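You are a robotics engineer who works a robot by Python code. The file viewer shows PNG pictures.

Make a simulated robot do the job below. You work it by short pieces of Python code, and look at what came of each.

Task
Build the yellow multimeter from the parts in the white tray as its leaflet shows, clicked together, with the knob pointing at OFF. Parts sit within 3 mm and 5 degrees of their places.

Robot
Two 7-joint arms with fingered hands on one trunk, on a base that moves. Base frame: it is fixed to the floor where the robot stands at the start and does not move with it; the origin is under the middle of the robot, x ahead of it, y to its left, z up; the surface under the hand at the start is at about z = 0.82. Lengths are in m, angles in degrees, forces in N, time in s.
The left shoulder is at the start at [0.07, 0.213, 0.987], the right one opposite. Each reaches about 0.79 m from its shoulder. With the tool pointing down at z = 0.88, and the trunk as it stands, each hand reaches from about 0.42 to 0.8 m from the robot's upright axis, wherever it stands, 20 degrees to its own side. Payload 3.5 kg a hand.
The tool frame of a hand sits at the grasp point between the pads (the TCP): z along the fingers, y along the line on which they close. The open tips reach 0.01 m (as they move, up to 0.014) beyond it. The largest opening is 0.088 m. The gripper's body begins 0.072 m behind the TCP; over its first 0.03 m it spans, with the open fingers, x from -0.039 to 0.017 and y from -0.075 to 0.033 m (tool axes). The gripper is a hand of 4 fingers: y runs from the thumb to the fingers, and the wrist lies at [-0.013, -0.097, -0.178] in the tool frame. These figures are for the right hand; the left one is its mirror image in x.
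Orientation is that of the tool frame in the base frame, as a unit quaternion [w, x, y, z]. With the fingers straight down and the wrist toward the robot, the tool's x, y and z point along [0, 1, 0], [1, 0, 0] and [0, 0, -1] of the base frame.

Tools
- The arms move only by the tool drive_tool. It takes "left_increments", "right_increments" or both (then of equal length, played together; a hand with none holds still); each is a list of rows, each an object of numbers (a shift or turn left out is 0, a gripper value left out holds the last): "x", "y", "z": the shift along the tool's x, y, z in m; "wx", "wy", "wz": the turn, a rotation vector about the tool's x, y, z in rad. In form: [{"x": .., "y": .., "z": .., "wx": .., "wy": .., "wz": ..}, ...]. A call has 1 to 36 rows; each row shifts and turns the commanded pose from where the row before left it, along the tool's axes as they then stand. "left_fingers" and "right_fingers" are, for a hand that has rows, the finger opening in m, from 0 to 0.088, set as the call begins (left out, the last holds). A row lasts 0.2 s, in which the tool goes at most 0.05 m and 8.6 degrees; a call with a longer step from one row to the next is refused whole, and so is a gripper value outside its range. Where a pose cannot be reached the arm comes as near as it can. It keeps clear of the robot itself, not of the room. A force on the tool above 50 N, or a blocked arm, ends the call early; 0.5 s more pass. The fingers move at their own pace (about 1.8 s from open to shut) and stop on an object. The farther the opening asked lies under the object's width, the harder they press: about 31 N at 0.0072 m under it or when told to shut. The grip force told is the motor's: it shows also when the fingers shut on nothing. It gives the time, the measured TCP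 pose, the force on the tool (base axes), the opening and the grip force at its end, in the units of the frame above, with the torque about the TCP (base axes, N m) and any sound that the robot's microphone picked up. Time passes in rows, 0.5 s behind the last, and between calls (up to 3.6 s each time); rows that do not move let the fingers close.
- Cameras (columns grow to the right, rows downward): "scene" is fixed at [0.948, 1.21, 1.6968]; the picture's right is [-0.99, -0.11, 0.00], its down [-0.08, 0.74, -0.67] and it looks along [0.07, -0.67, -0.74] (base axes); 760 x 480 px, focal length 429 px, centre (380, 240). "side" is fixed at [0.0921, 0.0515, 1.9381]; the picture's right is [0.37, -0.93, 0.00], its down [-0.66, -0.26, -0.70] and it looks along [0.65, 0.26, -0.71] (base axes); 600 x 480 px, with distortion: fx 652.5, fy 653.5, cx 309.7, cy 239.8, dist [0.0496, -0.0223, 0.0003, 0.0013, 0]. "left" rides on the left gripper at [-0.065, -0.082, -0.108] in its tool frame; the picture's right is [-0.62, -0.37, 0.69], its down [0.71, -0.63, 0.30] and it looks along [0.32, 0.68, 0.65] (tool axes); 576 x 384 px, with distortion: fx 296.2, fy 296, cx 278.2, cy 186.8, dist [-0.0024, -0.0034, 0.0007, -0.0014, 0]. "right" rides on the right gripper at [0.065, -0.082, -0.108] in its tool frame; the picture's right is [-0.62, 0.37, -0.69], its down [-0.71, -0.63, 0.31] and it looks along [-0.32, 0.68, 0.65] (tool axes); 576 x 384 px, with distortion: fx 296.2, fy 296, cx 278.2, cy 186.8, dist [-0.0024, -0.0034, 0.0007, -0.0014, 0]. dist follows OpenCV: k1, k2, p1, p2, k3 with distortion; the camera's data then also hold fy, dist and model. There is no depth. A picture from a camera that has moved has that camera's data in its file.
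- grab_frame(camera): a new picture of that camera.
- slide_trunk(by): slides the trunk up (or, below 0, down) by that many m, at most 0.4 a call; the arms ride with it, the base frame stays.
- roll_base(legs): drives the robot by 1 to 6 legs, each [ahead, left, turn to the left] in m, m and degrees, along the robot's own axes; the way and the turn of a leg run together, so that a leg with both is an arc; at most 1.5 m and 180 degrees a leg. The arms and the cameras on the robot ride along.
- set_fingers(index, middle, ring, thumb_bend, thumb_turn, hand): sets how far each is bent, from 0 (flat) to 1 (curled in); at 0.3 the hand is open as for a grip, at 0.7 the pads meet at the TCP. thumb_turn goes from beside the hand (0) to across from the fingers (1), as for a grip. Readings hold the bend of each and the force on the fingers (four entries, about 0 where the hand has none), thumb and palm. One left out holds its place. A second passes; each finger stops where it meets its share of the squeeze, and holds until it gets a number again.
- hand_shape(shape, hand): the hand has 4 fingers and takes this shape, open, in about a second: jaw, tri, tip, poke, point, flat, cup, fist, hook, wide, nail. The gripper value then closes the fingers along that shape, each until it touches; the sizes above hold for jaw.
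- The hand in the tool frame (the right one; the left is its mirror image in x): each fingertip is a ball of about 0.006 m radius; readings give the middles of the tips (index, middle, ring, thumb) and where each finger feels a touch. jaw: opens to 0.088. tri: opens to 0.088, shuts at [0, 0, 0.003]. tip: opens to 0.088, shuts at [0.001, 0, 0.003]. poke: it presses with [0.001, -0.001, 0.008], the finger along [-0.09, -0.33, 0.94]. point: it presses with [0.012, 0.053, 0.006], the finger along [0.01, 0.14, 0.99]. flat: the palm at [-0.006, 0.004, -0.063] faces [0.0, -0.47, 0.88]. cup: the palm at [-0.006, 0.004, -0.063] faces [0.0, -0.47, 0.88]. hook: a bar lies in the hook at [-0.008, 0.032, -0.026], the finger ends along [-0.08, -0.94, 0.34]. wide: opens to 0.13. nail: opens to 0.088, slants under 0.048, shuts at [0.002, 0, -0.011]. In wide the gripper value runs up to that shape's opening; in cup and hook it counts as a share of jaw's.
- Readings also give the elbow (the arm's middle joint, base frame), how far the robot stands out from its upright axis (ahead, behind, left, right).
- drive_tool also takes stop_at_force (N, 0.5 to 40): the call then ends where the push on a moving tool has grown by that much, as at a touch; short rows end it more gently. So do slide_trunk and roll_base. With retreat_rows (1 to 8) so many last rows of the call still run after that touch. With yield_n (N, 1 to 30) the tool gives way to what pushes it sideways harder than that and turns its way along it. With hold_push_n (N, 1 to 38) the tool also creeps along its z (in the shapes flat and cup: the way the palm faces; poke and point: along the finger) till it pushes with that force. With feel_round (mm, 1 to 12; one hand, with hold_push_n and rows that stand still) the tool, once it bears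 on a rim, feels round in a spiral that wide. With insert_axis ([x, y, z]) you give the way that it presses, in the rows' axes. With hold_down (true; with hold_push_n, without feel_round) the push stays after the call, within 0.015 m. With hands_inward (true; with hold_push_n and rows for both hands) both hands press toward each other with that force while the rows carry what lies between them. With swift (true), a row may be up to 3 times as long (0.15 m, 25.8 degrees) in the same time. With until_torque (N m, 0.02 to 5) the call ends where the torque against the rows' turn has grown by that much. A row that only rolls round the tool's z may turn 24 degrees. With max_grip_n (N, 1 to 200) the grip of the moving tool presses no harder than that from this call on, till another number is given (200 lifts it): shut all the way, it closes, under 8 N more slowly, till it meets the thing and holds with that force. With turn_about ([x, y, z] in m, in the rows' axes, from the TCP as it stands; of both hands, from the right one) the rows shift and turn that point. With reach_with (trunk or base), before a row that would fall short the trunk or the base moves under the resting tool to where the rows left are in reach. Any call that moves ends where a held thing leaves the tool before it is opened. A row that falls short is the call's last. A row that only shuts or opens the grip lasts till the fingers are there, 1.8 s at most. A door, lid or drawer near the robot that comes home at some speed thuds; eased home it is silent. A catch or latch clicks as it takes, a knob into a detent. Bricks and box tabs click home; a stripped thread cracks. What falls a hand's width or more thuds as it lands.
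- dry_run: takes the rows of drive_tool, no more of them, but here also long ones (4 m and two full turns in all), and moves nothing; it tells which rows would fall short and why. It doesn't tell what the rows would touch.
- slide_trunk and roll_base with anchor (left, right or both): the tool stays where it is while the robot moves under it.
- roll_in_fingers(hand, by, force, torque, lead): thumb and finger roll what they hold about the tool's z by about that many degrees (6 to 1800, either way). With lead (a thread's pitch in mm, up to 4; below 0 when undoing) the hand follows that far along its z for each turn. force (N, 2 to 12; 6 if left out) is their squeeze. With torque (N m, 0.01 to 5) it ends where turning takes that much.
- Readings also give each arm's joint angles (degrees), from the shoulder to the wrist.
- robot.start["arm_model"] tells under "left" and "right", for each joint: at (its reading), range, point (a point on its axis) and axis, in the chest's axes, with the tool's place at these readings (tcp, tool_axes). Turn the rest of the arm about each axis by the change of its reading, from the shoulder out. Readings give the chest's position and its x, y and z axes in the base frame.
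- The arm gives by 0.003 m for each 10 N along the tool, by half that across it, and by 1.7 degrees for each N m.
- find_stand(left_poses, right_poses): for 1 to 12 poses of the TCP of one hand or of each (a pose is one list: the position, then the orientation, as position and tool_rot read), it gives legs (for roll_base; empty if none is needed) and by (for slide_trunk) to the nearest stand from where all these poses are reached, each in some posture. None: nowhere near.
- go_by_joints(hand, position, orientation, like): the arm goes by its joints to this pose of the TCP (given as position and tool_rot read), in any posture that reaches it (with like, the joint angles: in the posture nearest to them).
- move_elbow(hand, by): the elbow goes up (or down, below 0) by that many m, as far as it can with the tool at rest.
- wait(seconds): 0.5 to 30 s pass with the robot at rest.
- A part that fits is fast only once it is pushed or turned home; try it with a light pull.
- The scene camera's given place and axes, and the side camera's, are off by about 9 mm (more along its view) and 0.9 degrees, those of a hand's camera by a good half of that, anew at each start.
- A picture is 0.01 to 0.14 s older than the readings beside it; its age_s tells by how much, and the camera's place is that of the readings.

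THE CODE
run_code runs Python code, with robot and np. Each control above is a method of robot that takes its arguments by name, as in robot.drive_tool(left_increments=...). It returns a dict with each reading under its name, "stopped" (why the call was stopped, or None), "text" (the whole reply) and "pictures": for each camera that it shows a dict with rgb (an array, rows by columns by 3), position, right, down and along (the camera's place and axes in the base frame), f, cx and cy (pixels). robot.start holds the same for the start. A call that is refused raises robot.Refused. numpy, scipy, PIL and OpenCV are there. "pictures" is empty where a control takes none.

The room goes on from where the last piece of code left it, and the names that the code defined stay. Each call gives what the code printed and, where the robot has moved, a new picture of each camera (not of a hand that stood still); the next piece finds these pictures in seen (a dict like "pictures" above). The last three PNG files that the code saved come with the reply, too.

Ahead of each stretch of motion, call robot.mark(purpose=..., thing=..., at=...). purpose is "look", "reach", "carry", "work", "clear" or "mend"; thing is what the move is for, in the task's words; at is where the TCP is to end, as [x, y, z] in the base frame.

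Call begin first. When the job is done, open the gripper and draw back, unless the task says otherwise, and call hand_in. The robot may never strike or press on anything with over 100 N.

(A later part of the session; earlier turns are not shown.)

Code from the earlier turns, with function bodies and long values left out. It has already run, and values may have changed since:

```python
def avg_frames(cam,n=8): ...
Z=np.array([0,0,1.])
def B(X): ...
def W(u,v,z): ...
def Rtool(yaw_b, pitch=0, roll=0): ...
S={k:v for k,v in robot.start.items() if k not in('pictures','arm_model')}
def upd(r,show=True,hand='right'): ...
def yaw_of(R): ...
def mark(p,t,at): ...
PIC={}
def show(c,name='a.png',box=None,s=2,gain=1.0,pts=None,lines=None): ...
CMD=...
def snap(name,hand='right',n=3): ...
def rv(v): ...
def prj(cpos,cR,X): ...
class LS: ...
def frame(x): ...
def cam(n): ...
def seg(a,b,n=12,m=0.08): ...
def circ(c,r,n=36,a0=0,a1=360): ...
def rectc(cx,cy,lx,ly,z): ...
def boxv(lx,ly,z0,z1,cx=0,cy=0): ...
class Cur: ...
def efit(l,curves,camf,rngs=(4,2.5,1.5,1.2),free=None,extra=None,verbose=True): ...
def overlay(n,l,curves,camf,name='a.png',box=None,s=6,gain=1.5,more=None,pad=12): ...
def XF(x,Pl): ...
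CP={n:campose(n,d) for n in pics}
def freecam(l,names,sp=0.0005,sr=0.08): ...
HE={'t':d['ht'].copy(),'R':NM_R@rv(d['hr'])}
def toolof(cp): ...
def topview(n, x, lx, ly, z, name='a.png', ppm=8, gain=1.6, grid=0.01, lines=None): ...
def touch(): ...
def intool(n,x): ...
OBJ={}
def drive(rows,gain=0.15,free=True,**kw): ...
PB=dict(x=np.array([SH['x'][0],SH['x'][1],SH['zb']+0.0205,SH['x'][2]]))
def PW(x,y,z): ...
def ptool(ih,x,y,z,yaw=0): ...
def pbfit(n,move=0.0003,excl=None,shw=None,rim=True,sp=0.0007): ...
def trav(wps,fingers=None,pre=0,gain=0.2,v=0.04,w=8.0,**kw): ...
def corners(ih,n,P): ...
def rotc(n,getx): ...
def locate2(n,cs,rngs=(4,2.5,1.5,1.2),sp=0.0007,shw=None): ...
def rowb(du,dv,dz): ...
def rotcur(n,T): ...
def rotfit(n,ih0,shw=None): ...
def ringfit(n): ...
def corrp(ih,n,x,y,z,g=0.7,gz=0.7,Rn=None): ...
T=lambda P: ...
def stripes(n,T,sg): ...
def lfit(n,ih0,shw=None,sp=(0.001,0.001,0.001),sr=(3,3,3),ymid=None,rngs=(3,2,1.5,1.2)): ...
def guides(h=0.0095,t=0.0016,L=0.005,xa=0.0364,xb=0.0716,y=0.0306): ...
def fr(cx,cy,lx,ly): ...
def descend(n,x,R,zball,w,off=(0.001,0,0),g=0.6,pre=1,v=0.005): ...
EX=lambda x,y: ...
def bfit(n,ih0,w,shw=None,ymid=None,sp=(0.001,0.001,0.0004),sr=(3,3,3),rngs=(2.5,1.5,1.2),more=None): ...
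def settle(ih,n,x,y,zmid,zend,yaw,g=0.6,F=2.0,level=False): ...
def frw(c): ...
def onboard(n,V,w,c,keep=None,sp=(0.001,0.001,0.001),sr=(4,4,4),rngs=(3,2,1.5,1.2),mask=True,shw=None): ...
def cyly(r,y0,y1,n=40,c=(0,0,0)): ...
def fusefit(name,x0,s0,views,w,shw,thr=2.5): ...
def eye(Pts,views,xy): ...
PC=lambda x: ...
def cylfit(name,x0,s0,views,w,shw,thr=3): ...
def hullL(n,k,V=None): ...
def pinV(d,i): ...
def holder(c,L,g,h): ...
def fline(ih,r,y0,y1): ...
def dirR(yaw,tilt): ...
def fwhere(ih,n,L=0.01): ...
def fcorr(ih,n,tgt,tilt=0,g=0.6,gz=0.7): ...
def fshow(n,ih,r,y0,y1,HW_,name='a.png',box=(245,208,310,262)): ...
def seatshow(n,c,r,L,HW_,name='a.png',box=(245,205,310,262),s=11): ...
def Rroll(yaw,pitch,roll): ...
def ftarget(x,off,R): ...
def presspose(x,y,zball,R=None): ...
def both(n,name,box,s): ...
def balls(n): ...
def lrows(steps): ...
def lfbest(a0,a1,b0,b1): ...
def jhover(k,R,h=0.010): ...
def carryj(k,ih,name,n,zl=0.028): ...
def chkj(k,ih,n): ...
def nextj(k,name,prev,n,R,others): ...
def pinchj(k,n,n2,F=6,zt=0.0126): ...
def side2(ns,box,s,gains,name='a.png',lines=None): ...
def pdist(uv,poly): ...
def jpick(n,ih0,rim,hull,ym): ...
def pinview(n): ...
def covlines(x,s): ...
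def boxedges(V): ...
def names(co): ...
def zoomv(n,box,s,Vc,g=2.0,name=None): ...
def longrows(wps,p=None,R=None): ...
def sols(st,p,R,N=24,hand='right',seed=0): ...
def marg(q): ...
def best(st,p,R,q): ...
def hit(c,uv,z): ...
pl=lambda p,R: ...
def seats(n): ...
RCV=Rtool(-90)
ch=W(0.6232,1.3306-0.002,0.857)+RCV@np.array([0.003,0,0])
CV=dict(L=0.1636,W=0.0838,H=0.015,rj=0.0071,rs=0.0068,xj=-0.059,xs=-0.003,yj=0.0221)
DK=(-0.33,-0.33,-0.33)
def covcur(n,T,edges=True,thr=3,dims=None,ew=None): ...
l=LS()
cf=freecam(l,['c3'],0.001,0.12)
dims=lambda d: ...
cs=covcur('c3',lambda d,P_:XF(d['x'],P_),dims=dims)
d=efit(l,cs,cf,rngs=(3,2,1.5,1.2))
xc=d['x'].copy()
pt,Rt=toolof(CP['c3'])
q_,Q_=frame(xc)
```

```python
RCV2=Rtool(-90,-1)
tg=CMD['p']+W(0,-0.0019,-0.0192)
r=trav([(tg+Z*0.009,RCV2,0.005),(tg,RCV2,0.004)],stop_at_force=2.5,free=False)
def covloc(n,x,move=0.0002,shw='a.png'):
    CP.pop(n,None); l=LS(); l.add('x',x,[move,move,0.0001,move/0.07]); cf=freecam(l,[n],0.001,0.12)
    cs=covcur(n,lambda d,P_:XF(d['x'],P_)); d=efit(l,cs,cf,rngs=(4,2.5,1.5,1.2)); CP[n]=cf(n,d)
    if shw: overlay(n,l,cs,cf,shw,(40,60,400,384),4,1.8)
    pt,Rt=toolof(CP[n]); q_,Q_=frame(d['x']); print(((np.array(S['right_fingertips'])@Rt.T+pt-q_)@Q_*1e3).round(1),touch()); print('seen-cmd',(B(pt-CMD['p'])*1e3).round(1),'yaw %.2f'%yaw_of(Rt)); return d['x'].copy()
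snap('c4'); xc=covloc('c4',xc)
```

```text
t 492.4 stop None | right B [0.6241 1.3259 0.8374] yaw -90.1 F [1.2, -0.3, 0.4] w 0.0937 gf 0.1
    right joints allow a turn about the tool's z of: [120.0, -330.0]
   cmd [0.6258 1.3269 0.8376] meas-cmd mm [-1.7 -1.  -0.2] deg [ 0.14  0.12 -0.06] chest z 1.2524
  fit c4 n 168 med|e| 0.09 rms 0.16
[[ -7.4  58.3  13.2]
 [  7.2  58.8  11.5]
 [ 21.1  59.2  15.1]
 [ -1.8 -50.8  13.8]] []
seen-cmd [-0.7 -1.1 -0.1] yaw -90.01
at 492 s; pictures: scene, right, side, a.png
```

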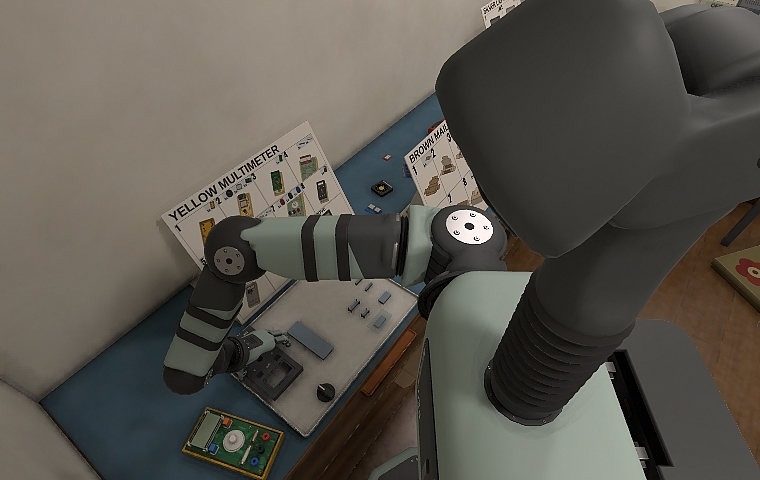

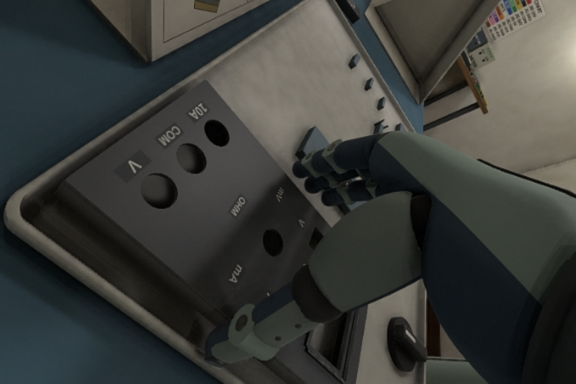

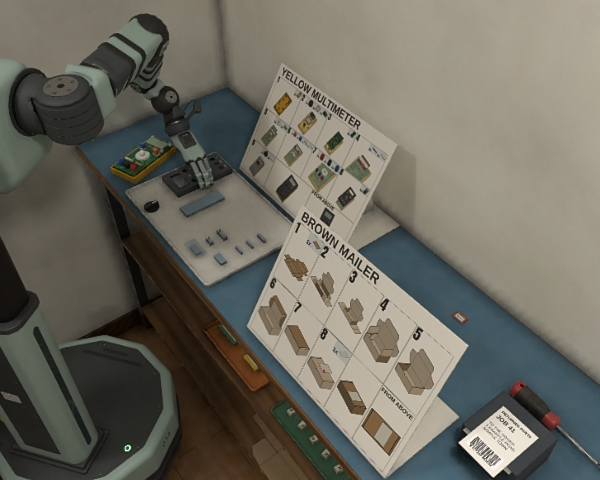

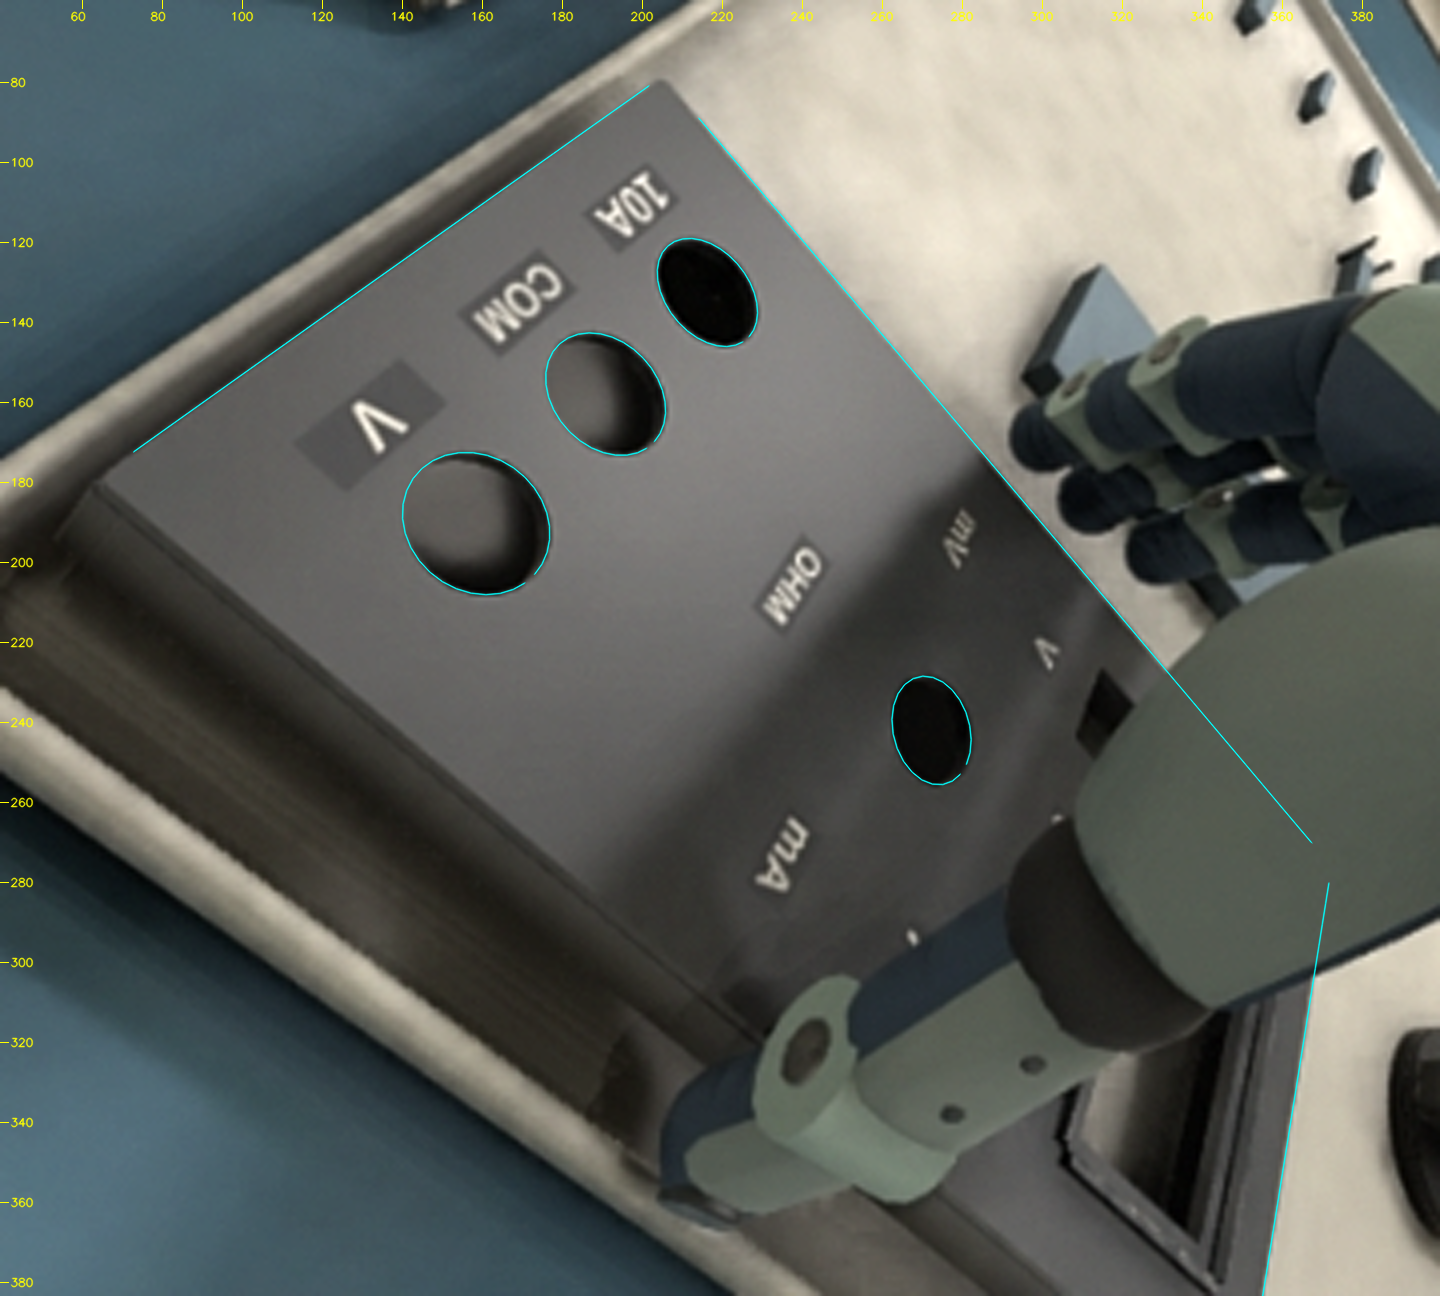

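```python
d_=CMD['R'].T@W(0,0.0005,-0.0019)
r=drive([dict(x=float(d_[0]),y=float(d_[1]),z=float(d_[2])),{},{},{},{}],right_fingers=0.0,max_grip_n=7.5,gain=0)
print(S['right_fingertips'],S['right_finger forces'],touch())
snap('c5'); xc5=covloc('c5',xc+[0,-0.003,0,0],move=0.003); print(xc5,np.degrees(xc5[3]))
```

```text
t 493.9 stop None | right B [0.6256 1.3291 0.838 ] yaw -90.0 F [0.7, 1.6, 4.6] w 0.0767 gf 7.4
    right joints allow a turn about the tool's z of: [120.0, -330.0]
   cmd [0.6258 1.3274 0.8357] meas-cmd mm [-0.2  1.8  2.3] deg [0.64 0.02 0.05] chest z 1.254
[[0.0046, 0.0437, 0.0038], [-0.009, 0.0423, 0.0031], [-0.0232, 0.0415, -0.0005], [0.0003, -0.0515, 0.0002]] [2.6, 2.0, 1.6, 0.1, 11.1, 0.0] ['right_touch: [[0.0051, 0.0369, -0.0032], [-0.0093, 0.0373, 0.0039], [-0.023, 0.0378, 0.0001], [0.0011, -0.0514, 0.0003]]']
  fit c5 n 159 med|e| 0.10 rms 0.16
[[ -7.3  48.4   8.7]
 [  6.3  47.1   9.3]
 [ 20.5  46.3  12.9]
 [ -2.6 -46.8  11.5]] ['right_touch: [[0.0051, 0.0369, -0.0032], [-0.0093, 0.0373, 0.0039], [-0.023, 0.0378, 0.0001], [0.0011, -0.0514, 0.0003]]']
seen-cmd [0.4 0.3 1.2] yaw -89.95
[0.6237 1.3324 0.8248 3.138 ] 179.79288097834024
at 494 s; pictures: scene, right, side, a.png
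```

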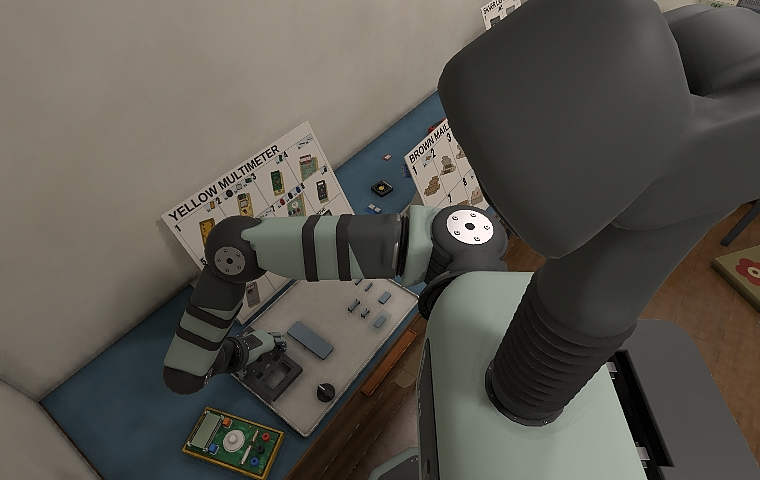

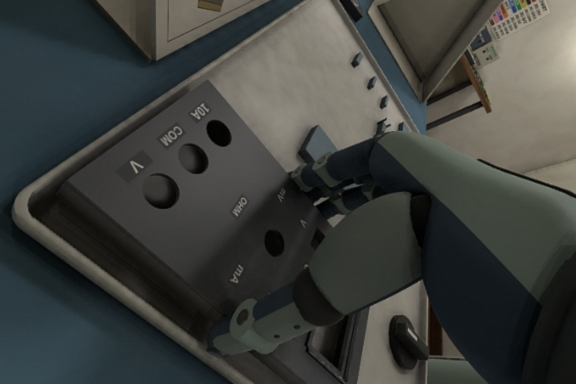

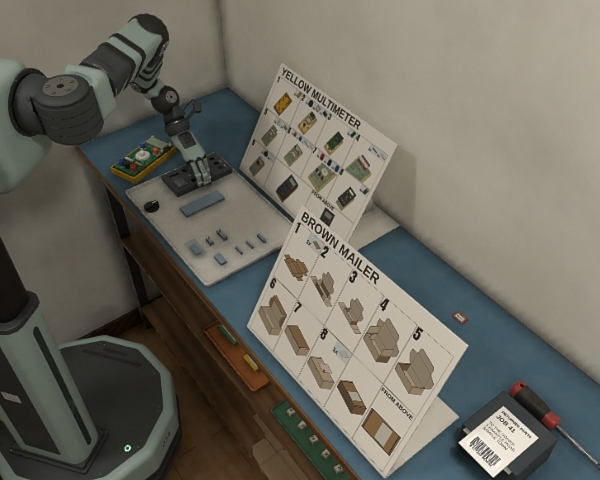

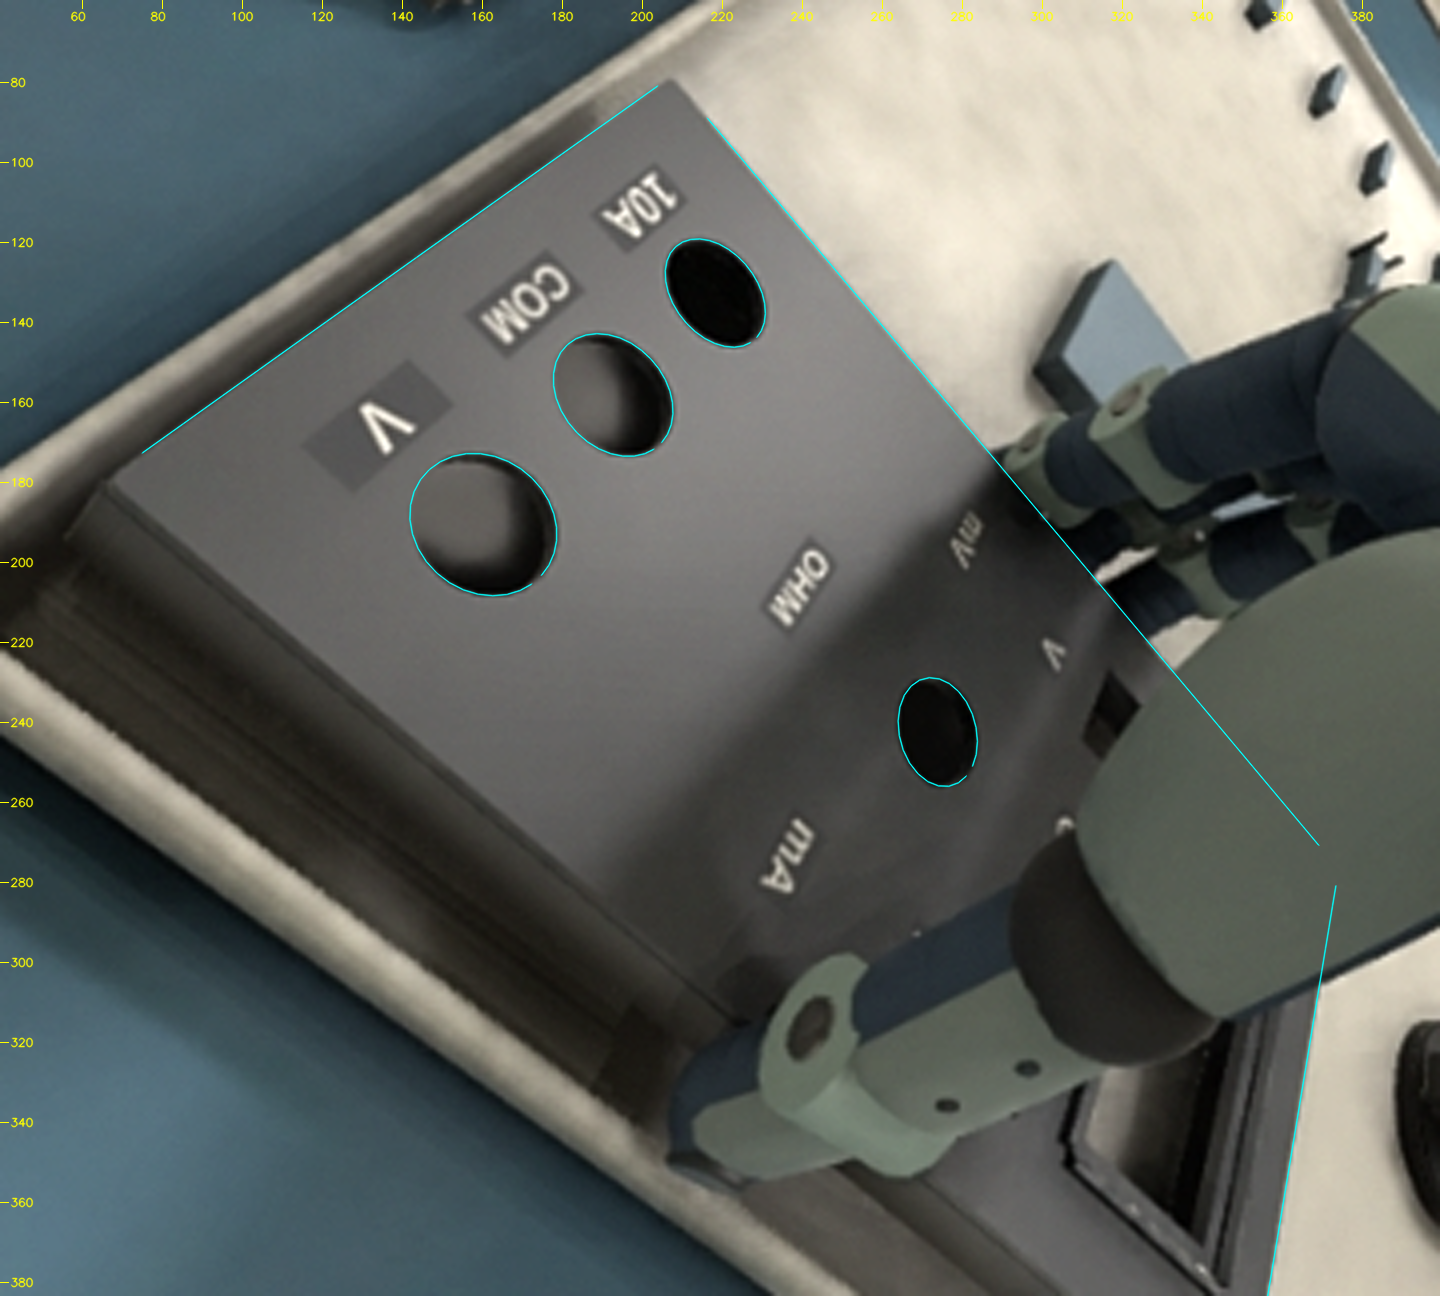

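```python
ihC=intool('c5',xc5)
mark('carry','cover',PW(0,0,0.01))
p0=CMD['p'].copy()
r=trav([(p0+Z*0.006,CMD['R'],0.003),(p0+Z*0.034,CMD['R'],0.01)],fingers=0.0,max_grip_n=14)
print(S['right_fingertips'],S['right_finger forces'],touch())
def covih(n,ih,shw='a.png',sp=(0.002,0.003,0.002),sr=(3,3,3),ew=None,rngs=(5,3,2,1.2),edges=True):
    l=LS(); l.add('t',ih[0],sp); l.add('r',[0,0,0],np.radians(sr)); cf=lambda n,d:(HE['t'],HE['R'])
    T=lambda d,Pl: np.asarray(Pl)@(rv(d['r'])@ih[1]).T+d['t']
    cs=covcur(n,T,ew=ew,edges=edges); d=efit(l,cs,cf,rngs=rngs)
    print('   in hand',(d['t']*1e3).round(2),np.degrees(d['r']).round(2),'sd',(l.sd['t']*1e3).round(2),np.degrees(l.sd['r']).round(2))
    if shw: overlay(n,l,cs,cf,shw,(40,60,400,384),4,1.8)
    return d['t'].copy(),rv(d['r'])@ih[1]
snap('c6'); print((ihC[0]*1e3).round(2)); ihC=covih('c6',ihC,ew=1)
```

```text
t 495.7 stop None | right B [0.625  1.3263 0.8695] yaw -90.0 F [-0.3, -0.3, -0.6] w 0.0806 gf 13.4
    right joints allow a turn about the tool's z of: [110.0, -330.0]
   cmd [0.6258 1.3274 0.8697] meas-cmd mm [-0.8 -1.1 -0.2] deg [0.02 0.09 0.05] chest z 1.2537
[[0.0058, 0.0405, 0.0045], [-0.0091, 0.0411, 0.0022], [-0.0232, 0.0415, -0.0005], [0.0, -0.0506, 0.0017]] [6.4, 6.9, 2.2, 0.0, 14.6, 0.1] ['right_touch: [[0.005, 0.0369, -0.001], [-0.0088, 0.0371, 0.0031], [-0.023, 0.0368, -0.0001], [-0.0006, -0.047, 0.0007]]']
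[-2.52 -4.83 12.06]
  fit c6 n 159 med|e| 0.12 rms 0.25
   in hand [-1.93 -4.41 13.81] [-2.87  1.91  0.57] sd [0.03 0.1  0.08] [0.11 0.06 0.05]
at 496 s; pictures: scene, right, side, a.png
```

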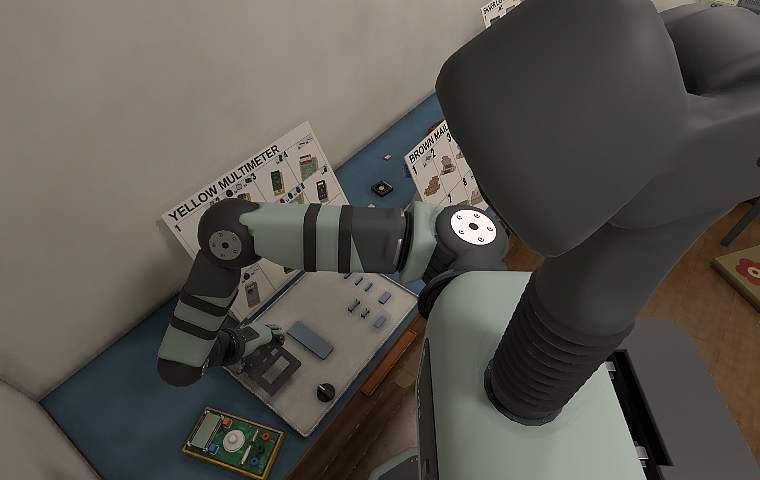

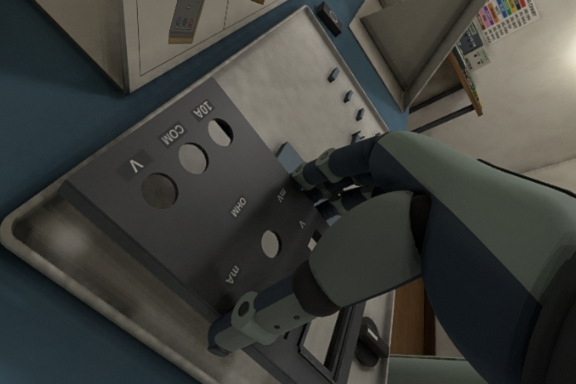

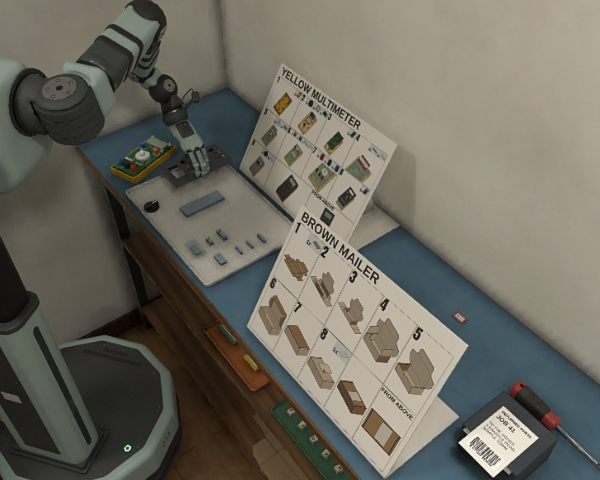

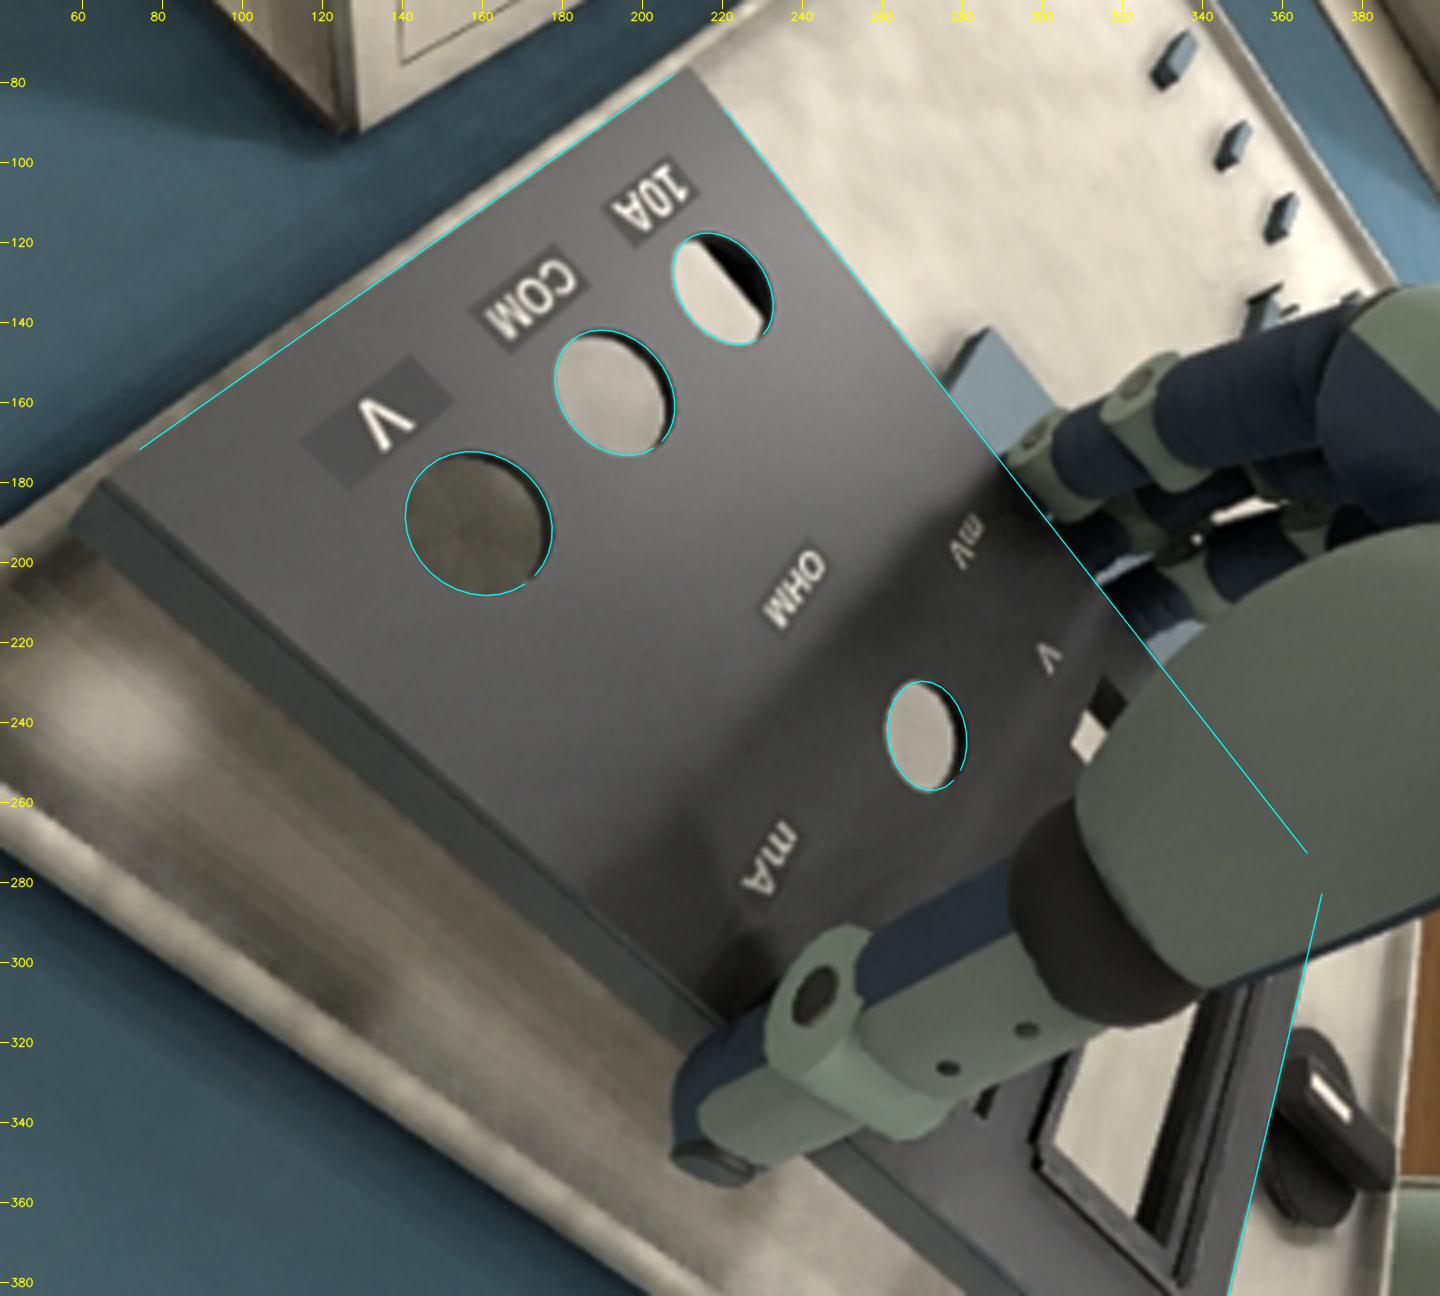

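```python
def tipsih(ih): return ((np.array(S['right_fingertips'])-ih[0])@ih[1]*1e3).round(1)
print(tipsih(ihC))
snap('c7',n=6); ihC2=covih('c7',ihC,ew=1,shw=None); print(tipsih(ihC2), S['clock'])
show(PIC['c7'],'a.png',(180,270,290,375),12,2.4,lines=[prj(HE['t'],HE['R'],(e@ihC2[1].T+ihC2[0])) for e in boxedges(boxv(CV['L'],CV['W'],0,0.015))])
```

```text
[[ -8.6  45.1   7.2]
 [  6.2  46.1   9.9]
 [ 20.1  46.8  13.1]
 [ -1.7 -45.7  14. ]]
  fit c7 n 159 med|e| 0.13 rms 0.25
   in hand [-1.93 -4.41 13.82] [-0.01 -0.    0.  ] sd [0.03 0.1  0.08] [0.11 0.06 0.05]
[[ -8.7  45.1   7.1]
 [  6.2  46.1   9.9]
 [ 20.1  46.8  13.1]
 [ -1.7 -45.7  14. ]] 495.7
at 496 s; pictures: a.png
```

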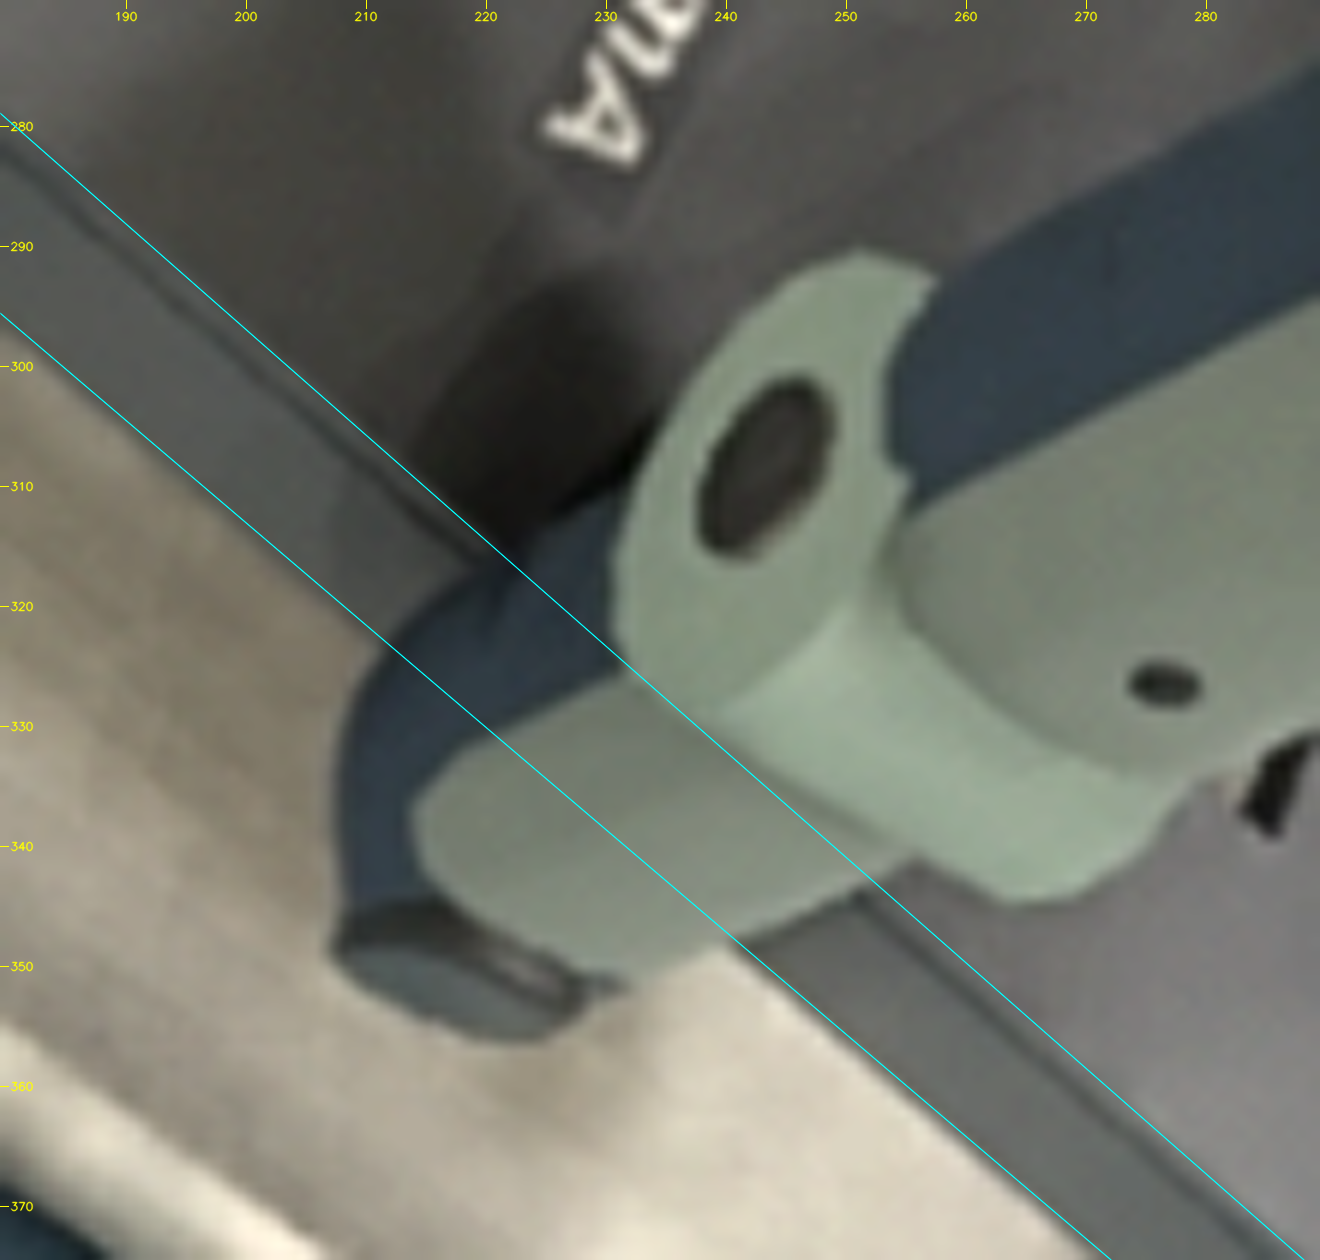

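```python
upd(robot.wait(seconds=0.5))
snap('c8',n=5); ihC3=covih('c8',ihC2,ew=1,shw=None); print(tipsih(ihC3),S['right_fingertips'],touch(),S['right_finger forces'])
def edgez(ih): return ((np.array([[0,-0.0419,0.015],[0,0.0419,0.015],[-0.08,0,0.015],[0.08,0,0.015]])@ih[1].T+ih[0])[:,2]*1e3).round(2)
print(edgez(ihC2),edgez(ihC3))
```

```text
t 496.2 stop None | right B [0.625  1.3264 0.8695] yaw -90.0 F [0.5, 0.6, -0.5] w 0.0806 gf 14.1
  fit c8 n 160 med|e| 0.13 rms 0.25
   in hand [-1.96 -4.38 13.82] [-0.   -0.04 -0.04] sd [0.03 0.1  0.07] [0.11 0.06 0.05]
[[ -8.6  45.1   7.2]
 [  6.2  46.    9.9]
 [ 20.2  46.7  13.1]
 [ -1.8 -45.7  14. ]] [[0.0058, 0.0405, 0.0045], [-0.0091, 0.0411, 0.0022], [-0.0232, 0.0415, -0.0005], [0.0, -0.0506, 0.0017]] ['right_touch: [[0.0048, 0.037, -0.0005], [-0.009, 0.0371, 0.0028], [-0.0229, 0.0369, 0.0001], [0.0004, -0.0465, 0.0011]]'] [6.5, 7.0, 2.3, 0.0, 14.5, 0.1]
[ 0.59 -2.91 -3.87  1.55] [ 0.6  -2.91 -3.82  1.51]
at 496 s; pictures: scene, side
```

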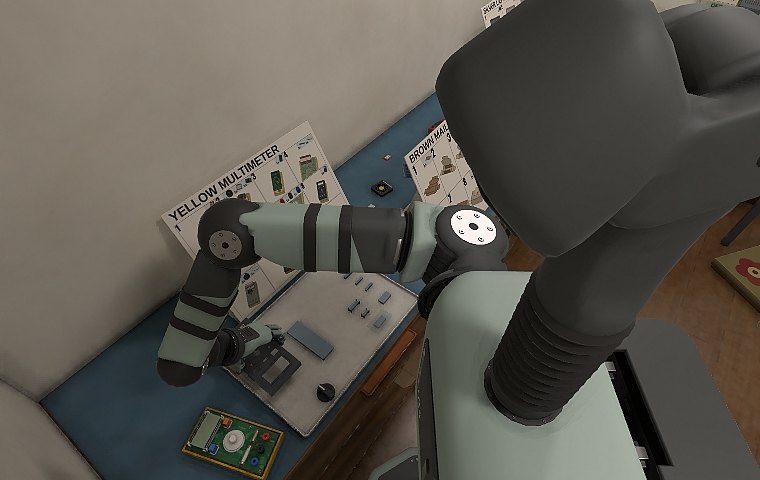

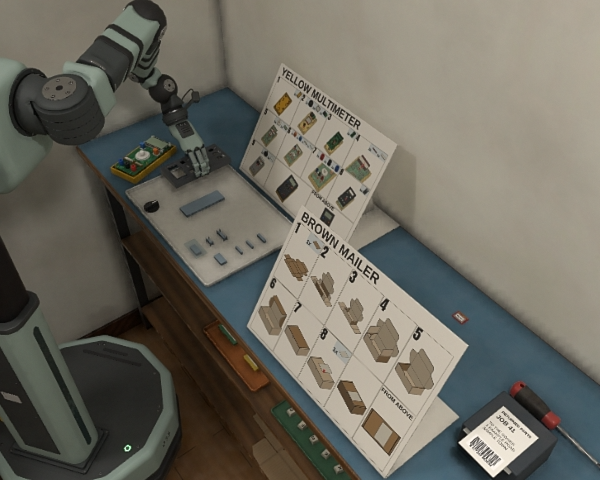

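```python
ihC=ihC3
pt,Rt=ptool(ihC,0,0,0.021,0); print(B(pt),yaw_of(Rt))
Ry=lambda yw: rv([0,0,np.radians(yw-yaw_of(Rt))])@Rt
mark('carry','cover',ptool(ihC,0,0,-0.0033,0)[0])
r=trav([(W(0.612,1.345,0.889),Ry(-60)),(W(0.58,1.40,0.893),Ry(0)),(W(0.553,1.455,0.891),Ry(75)),(pt+Z*0.005,Ry(106)),(pt,Rt,0.005)],w=7.6)
print(S['right_fingertips'],S['right_joint angles'])
snap('c9',n=6); ihC4=covih('c9',ihC,ew=1,shw=None); print(tipsih(ihC4),edgez(ihC4))
SHV=boxv(0.1634,0.0837,0.8223-0.8436,0.8403-0.8436)
show(PIC['c9'],'a.png',(0,40,420,384),3.4,1.8,lines=[prj(*cam('c9'),XF(PB['x'],e)) for e in boxedges(SHV)])
```

```text
[0.5393 1.4792 0.8782] 110.81831261852705
t 499.2 stop stopped in row 13 (right hand): the held thing left the tool; the commanded pose is now the measured one | right B [0.5843 1.3882 0.8907] yaw -12.4 F [0.9, 1.2, 0.3] w 0.0592 gf 0.0
    right joints allow a turn about the tool's z of: [180.0, -250.0] | stopped in row 13 (right hand): the held thing left the tool; the commanded pose is now the measured one
   cmd [0.5843 1.3882 0.8907] meas-cmd mm [0. 0. 0.] deg [0. 0. 0.] chest z 1.2537
[[0.0057, 0.0354, 0.0027], [-0.009, 0.0257, 0.0028], [-0.0232, 0.0328, 0.0003], [-0.0001, -0.0394, 0.0024]] [112.7, -6.5, 25.3, 114.9, 53.5, 13.0, 68.5]
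  fit c9 n 45 med|e| 0.35 rms 0.49
   in hand [-1.92 -4.13 15.17] [ 8.11 -1.05 -2.07] sd [0.09 0.2  0.2 ] [0.25 0.13 0.16]
[[ -7.   38.2  16.3]
 [  7.5  28.3  15.4]
 [ 21.8  34.8  18.8]
 [ -2.7 -36.3   9.2]] [-3.93  4.42 -0.99  1.48]
at 501 s; pictures: scene, right, side, a.png
```

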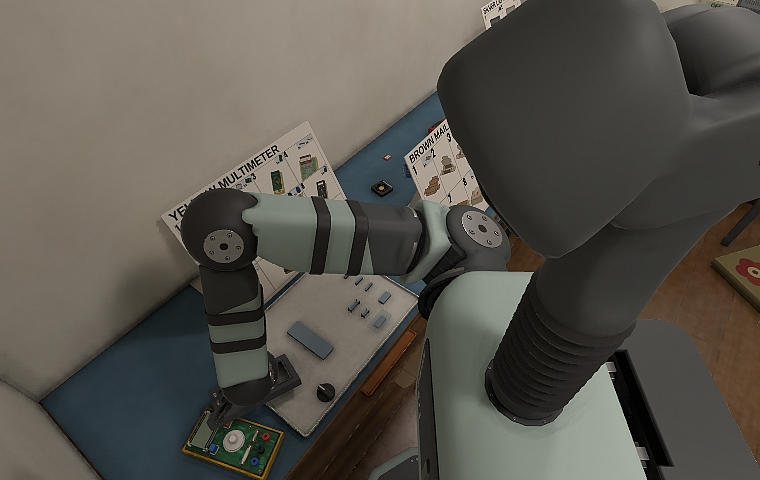

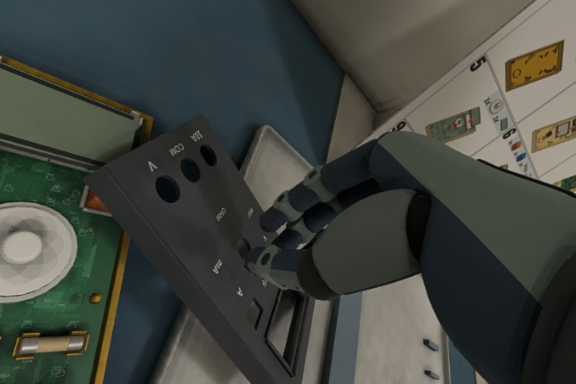

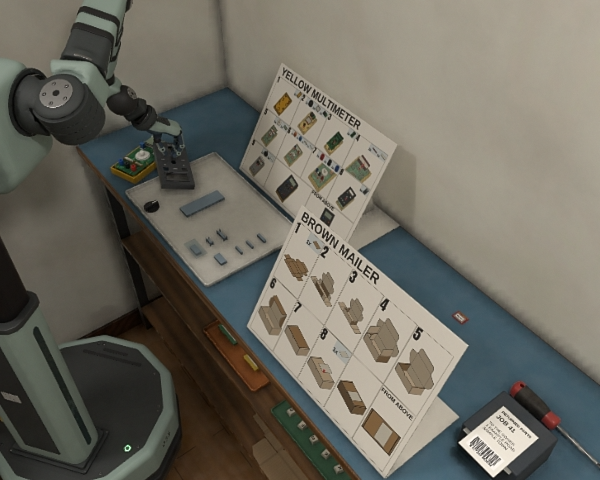

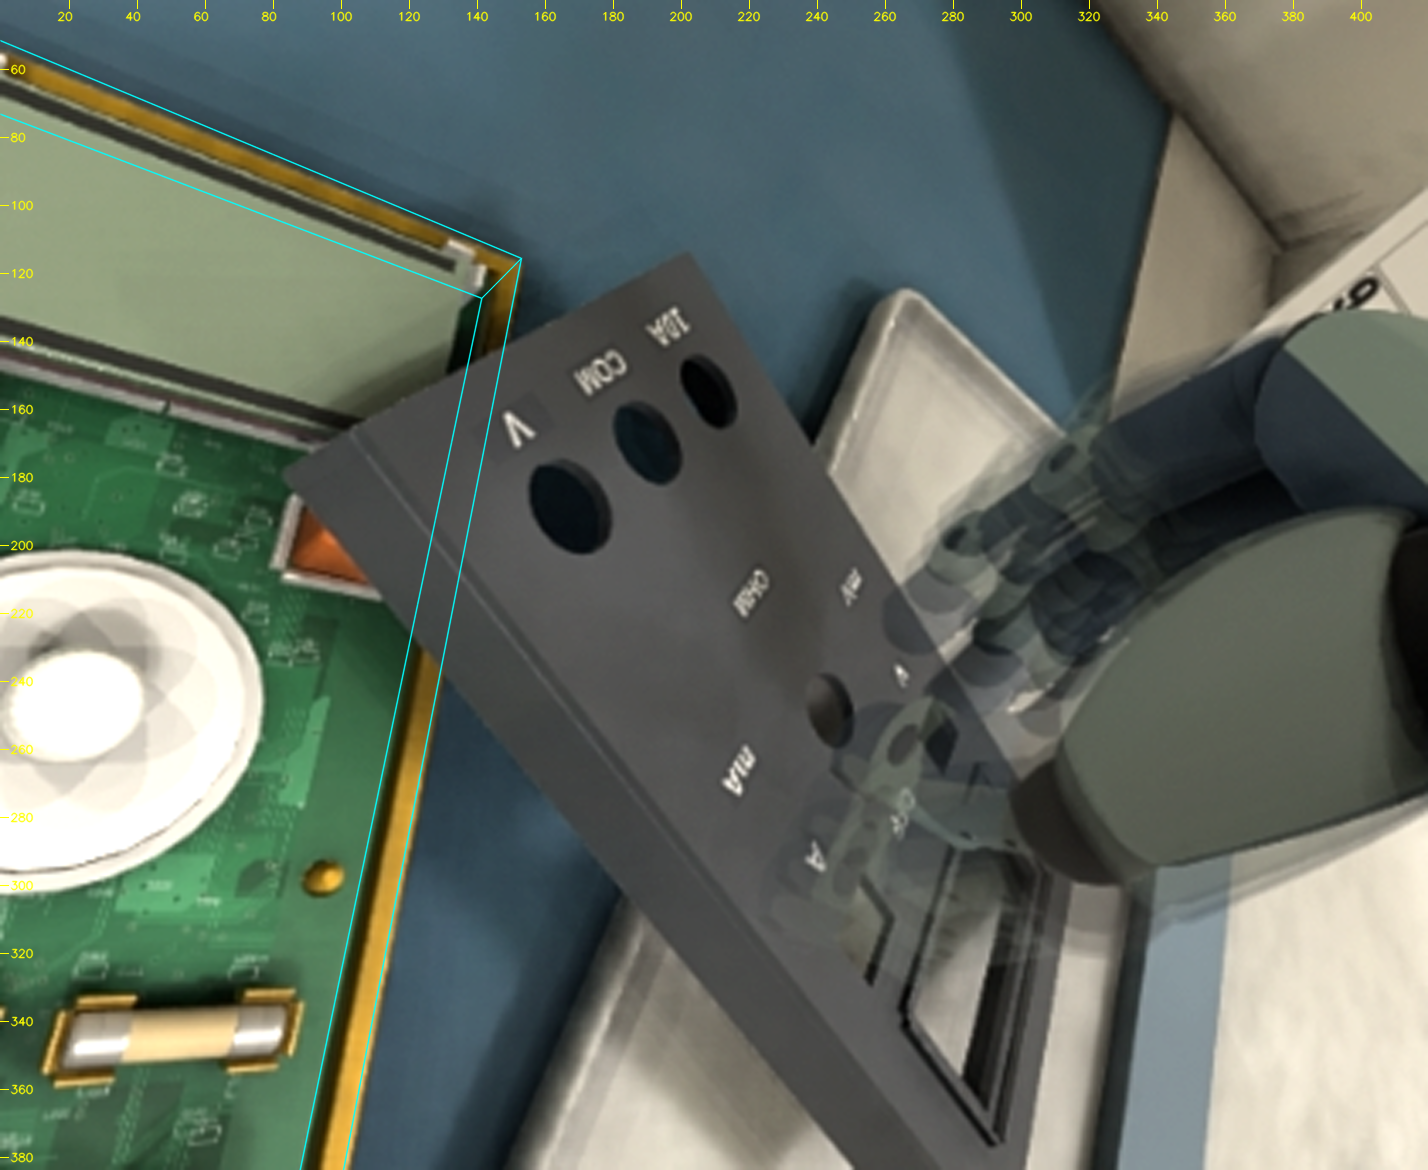

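```python
r=robot.grab_frame(camera='right'); upd(r); print(S['right_fingertips'])
snap('c10',n=6); pbfit('c10',excl=EX,move=0.002,sp=0.0008)
show(PIC['c10'],'a.png',(0,40,420,384),3.4,2.0,lines=[prj(*cam('c10'),XF(PB['x'],e)) for e in boxedges(SHV)])
SC=avg_frames('scene',6); SD=avg_frames('side',6)
show(SC,'b.png',(170,330,350,480),7,1.8); show(SD,'c.png',(95,110,235,230),9,1.8)
```

```text
t 499.2 stop None | right B [0.5843 1.3882 0.8907] yaw -12.4 F [0.9, 1.2, 0.3] w 0.0592 gf 0.0
    taken
[[0.0057, 0.0354, 0.0027], [-0.009, 0.0257, 0.0028], [-0.0232, 0.0328, 0.0003], [-0.0001, -0.0394, 0.0024]]
   board [0.543  1.475  0.8436 0.3459] moved [-0.32 -0.43 -0.   -0.22] n 23 med 0.10 cam [0.08 0.19 1.42] sd [0.74 0.74 0.22]
at 501 s; pictures: a.png, b.png, c.png
```

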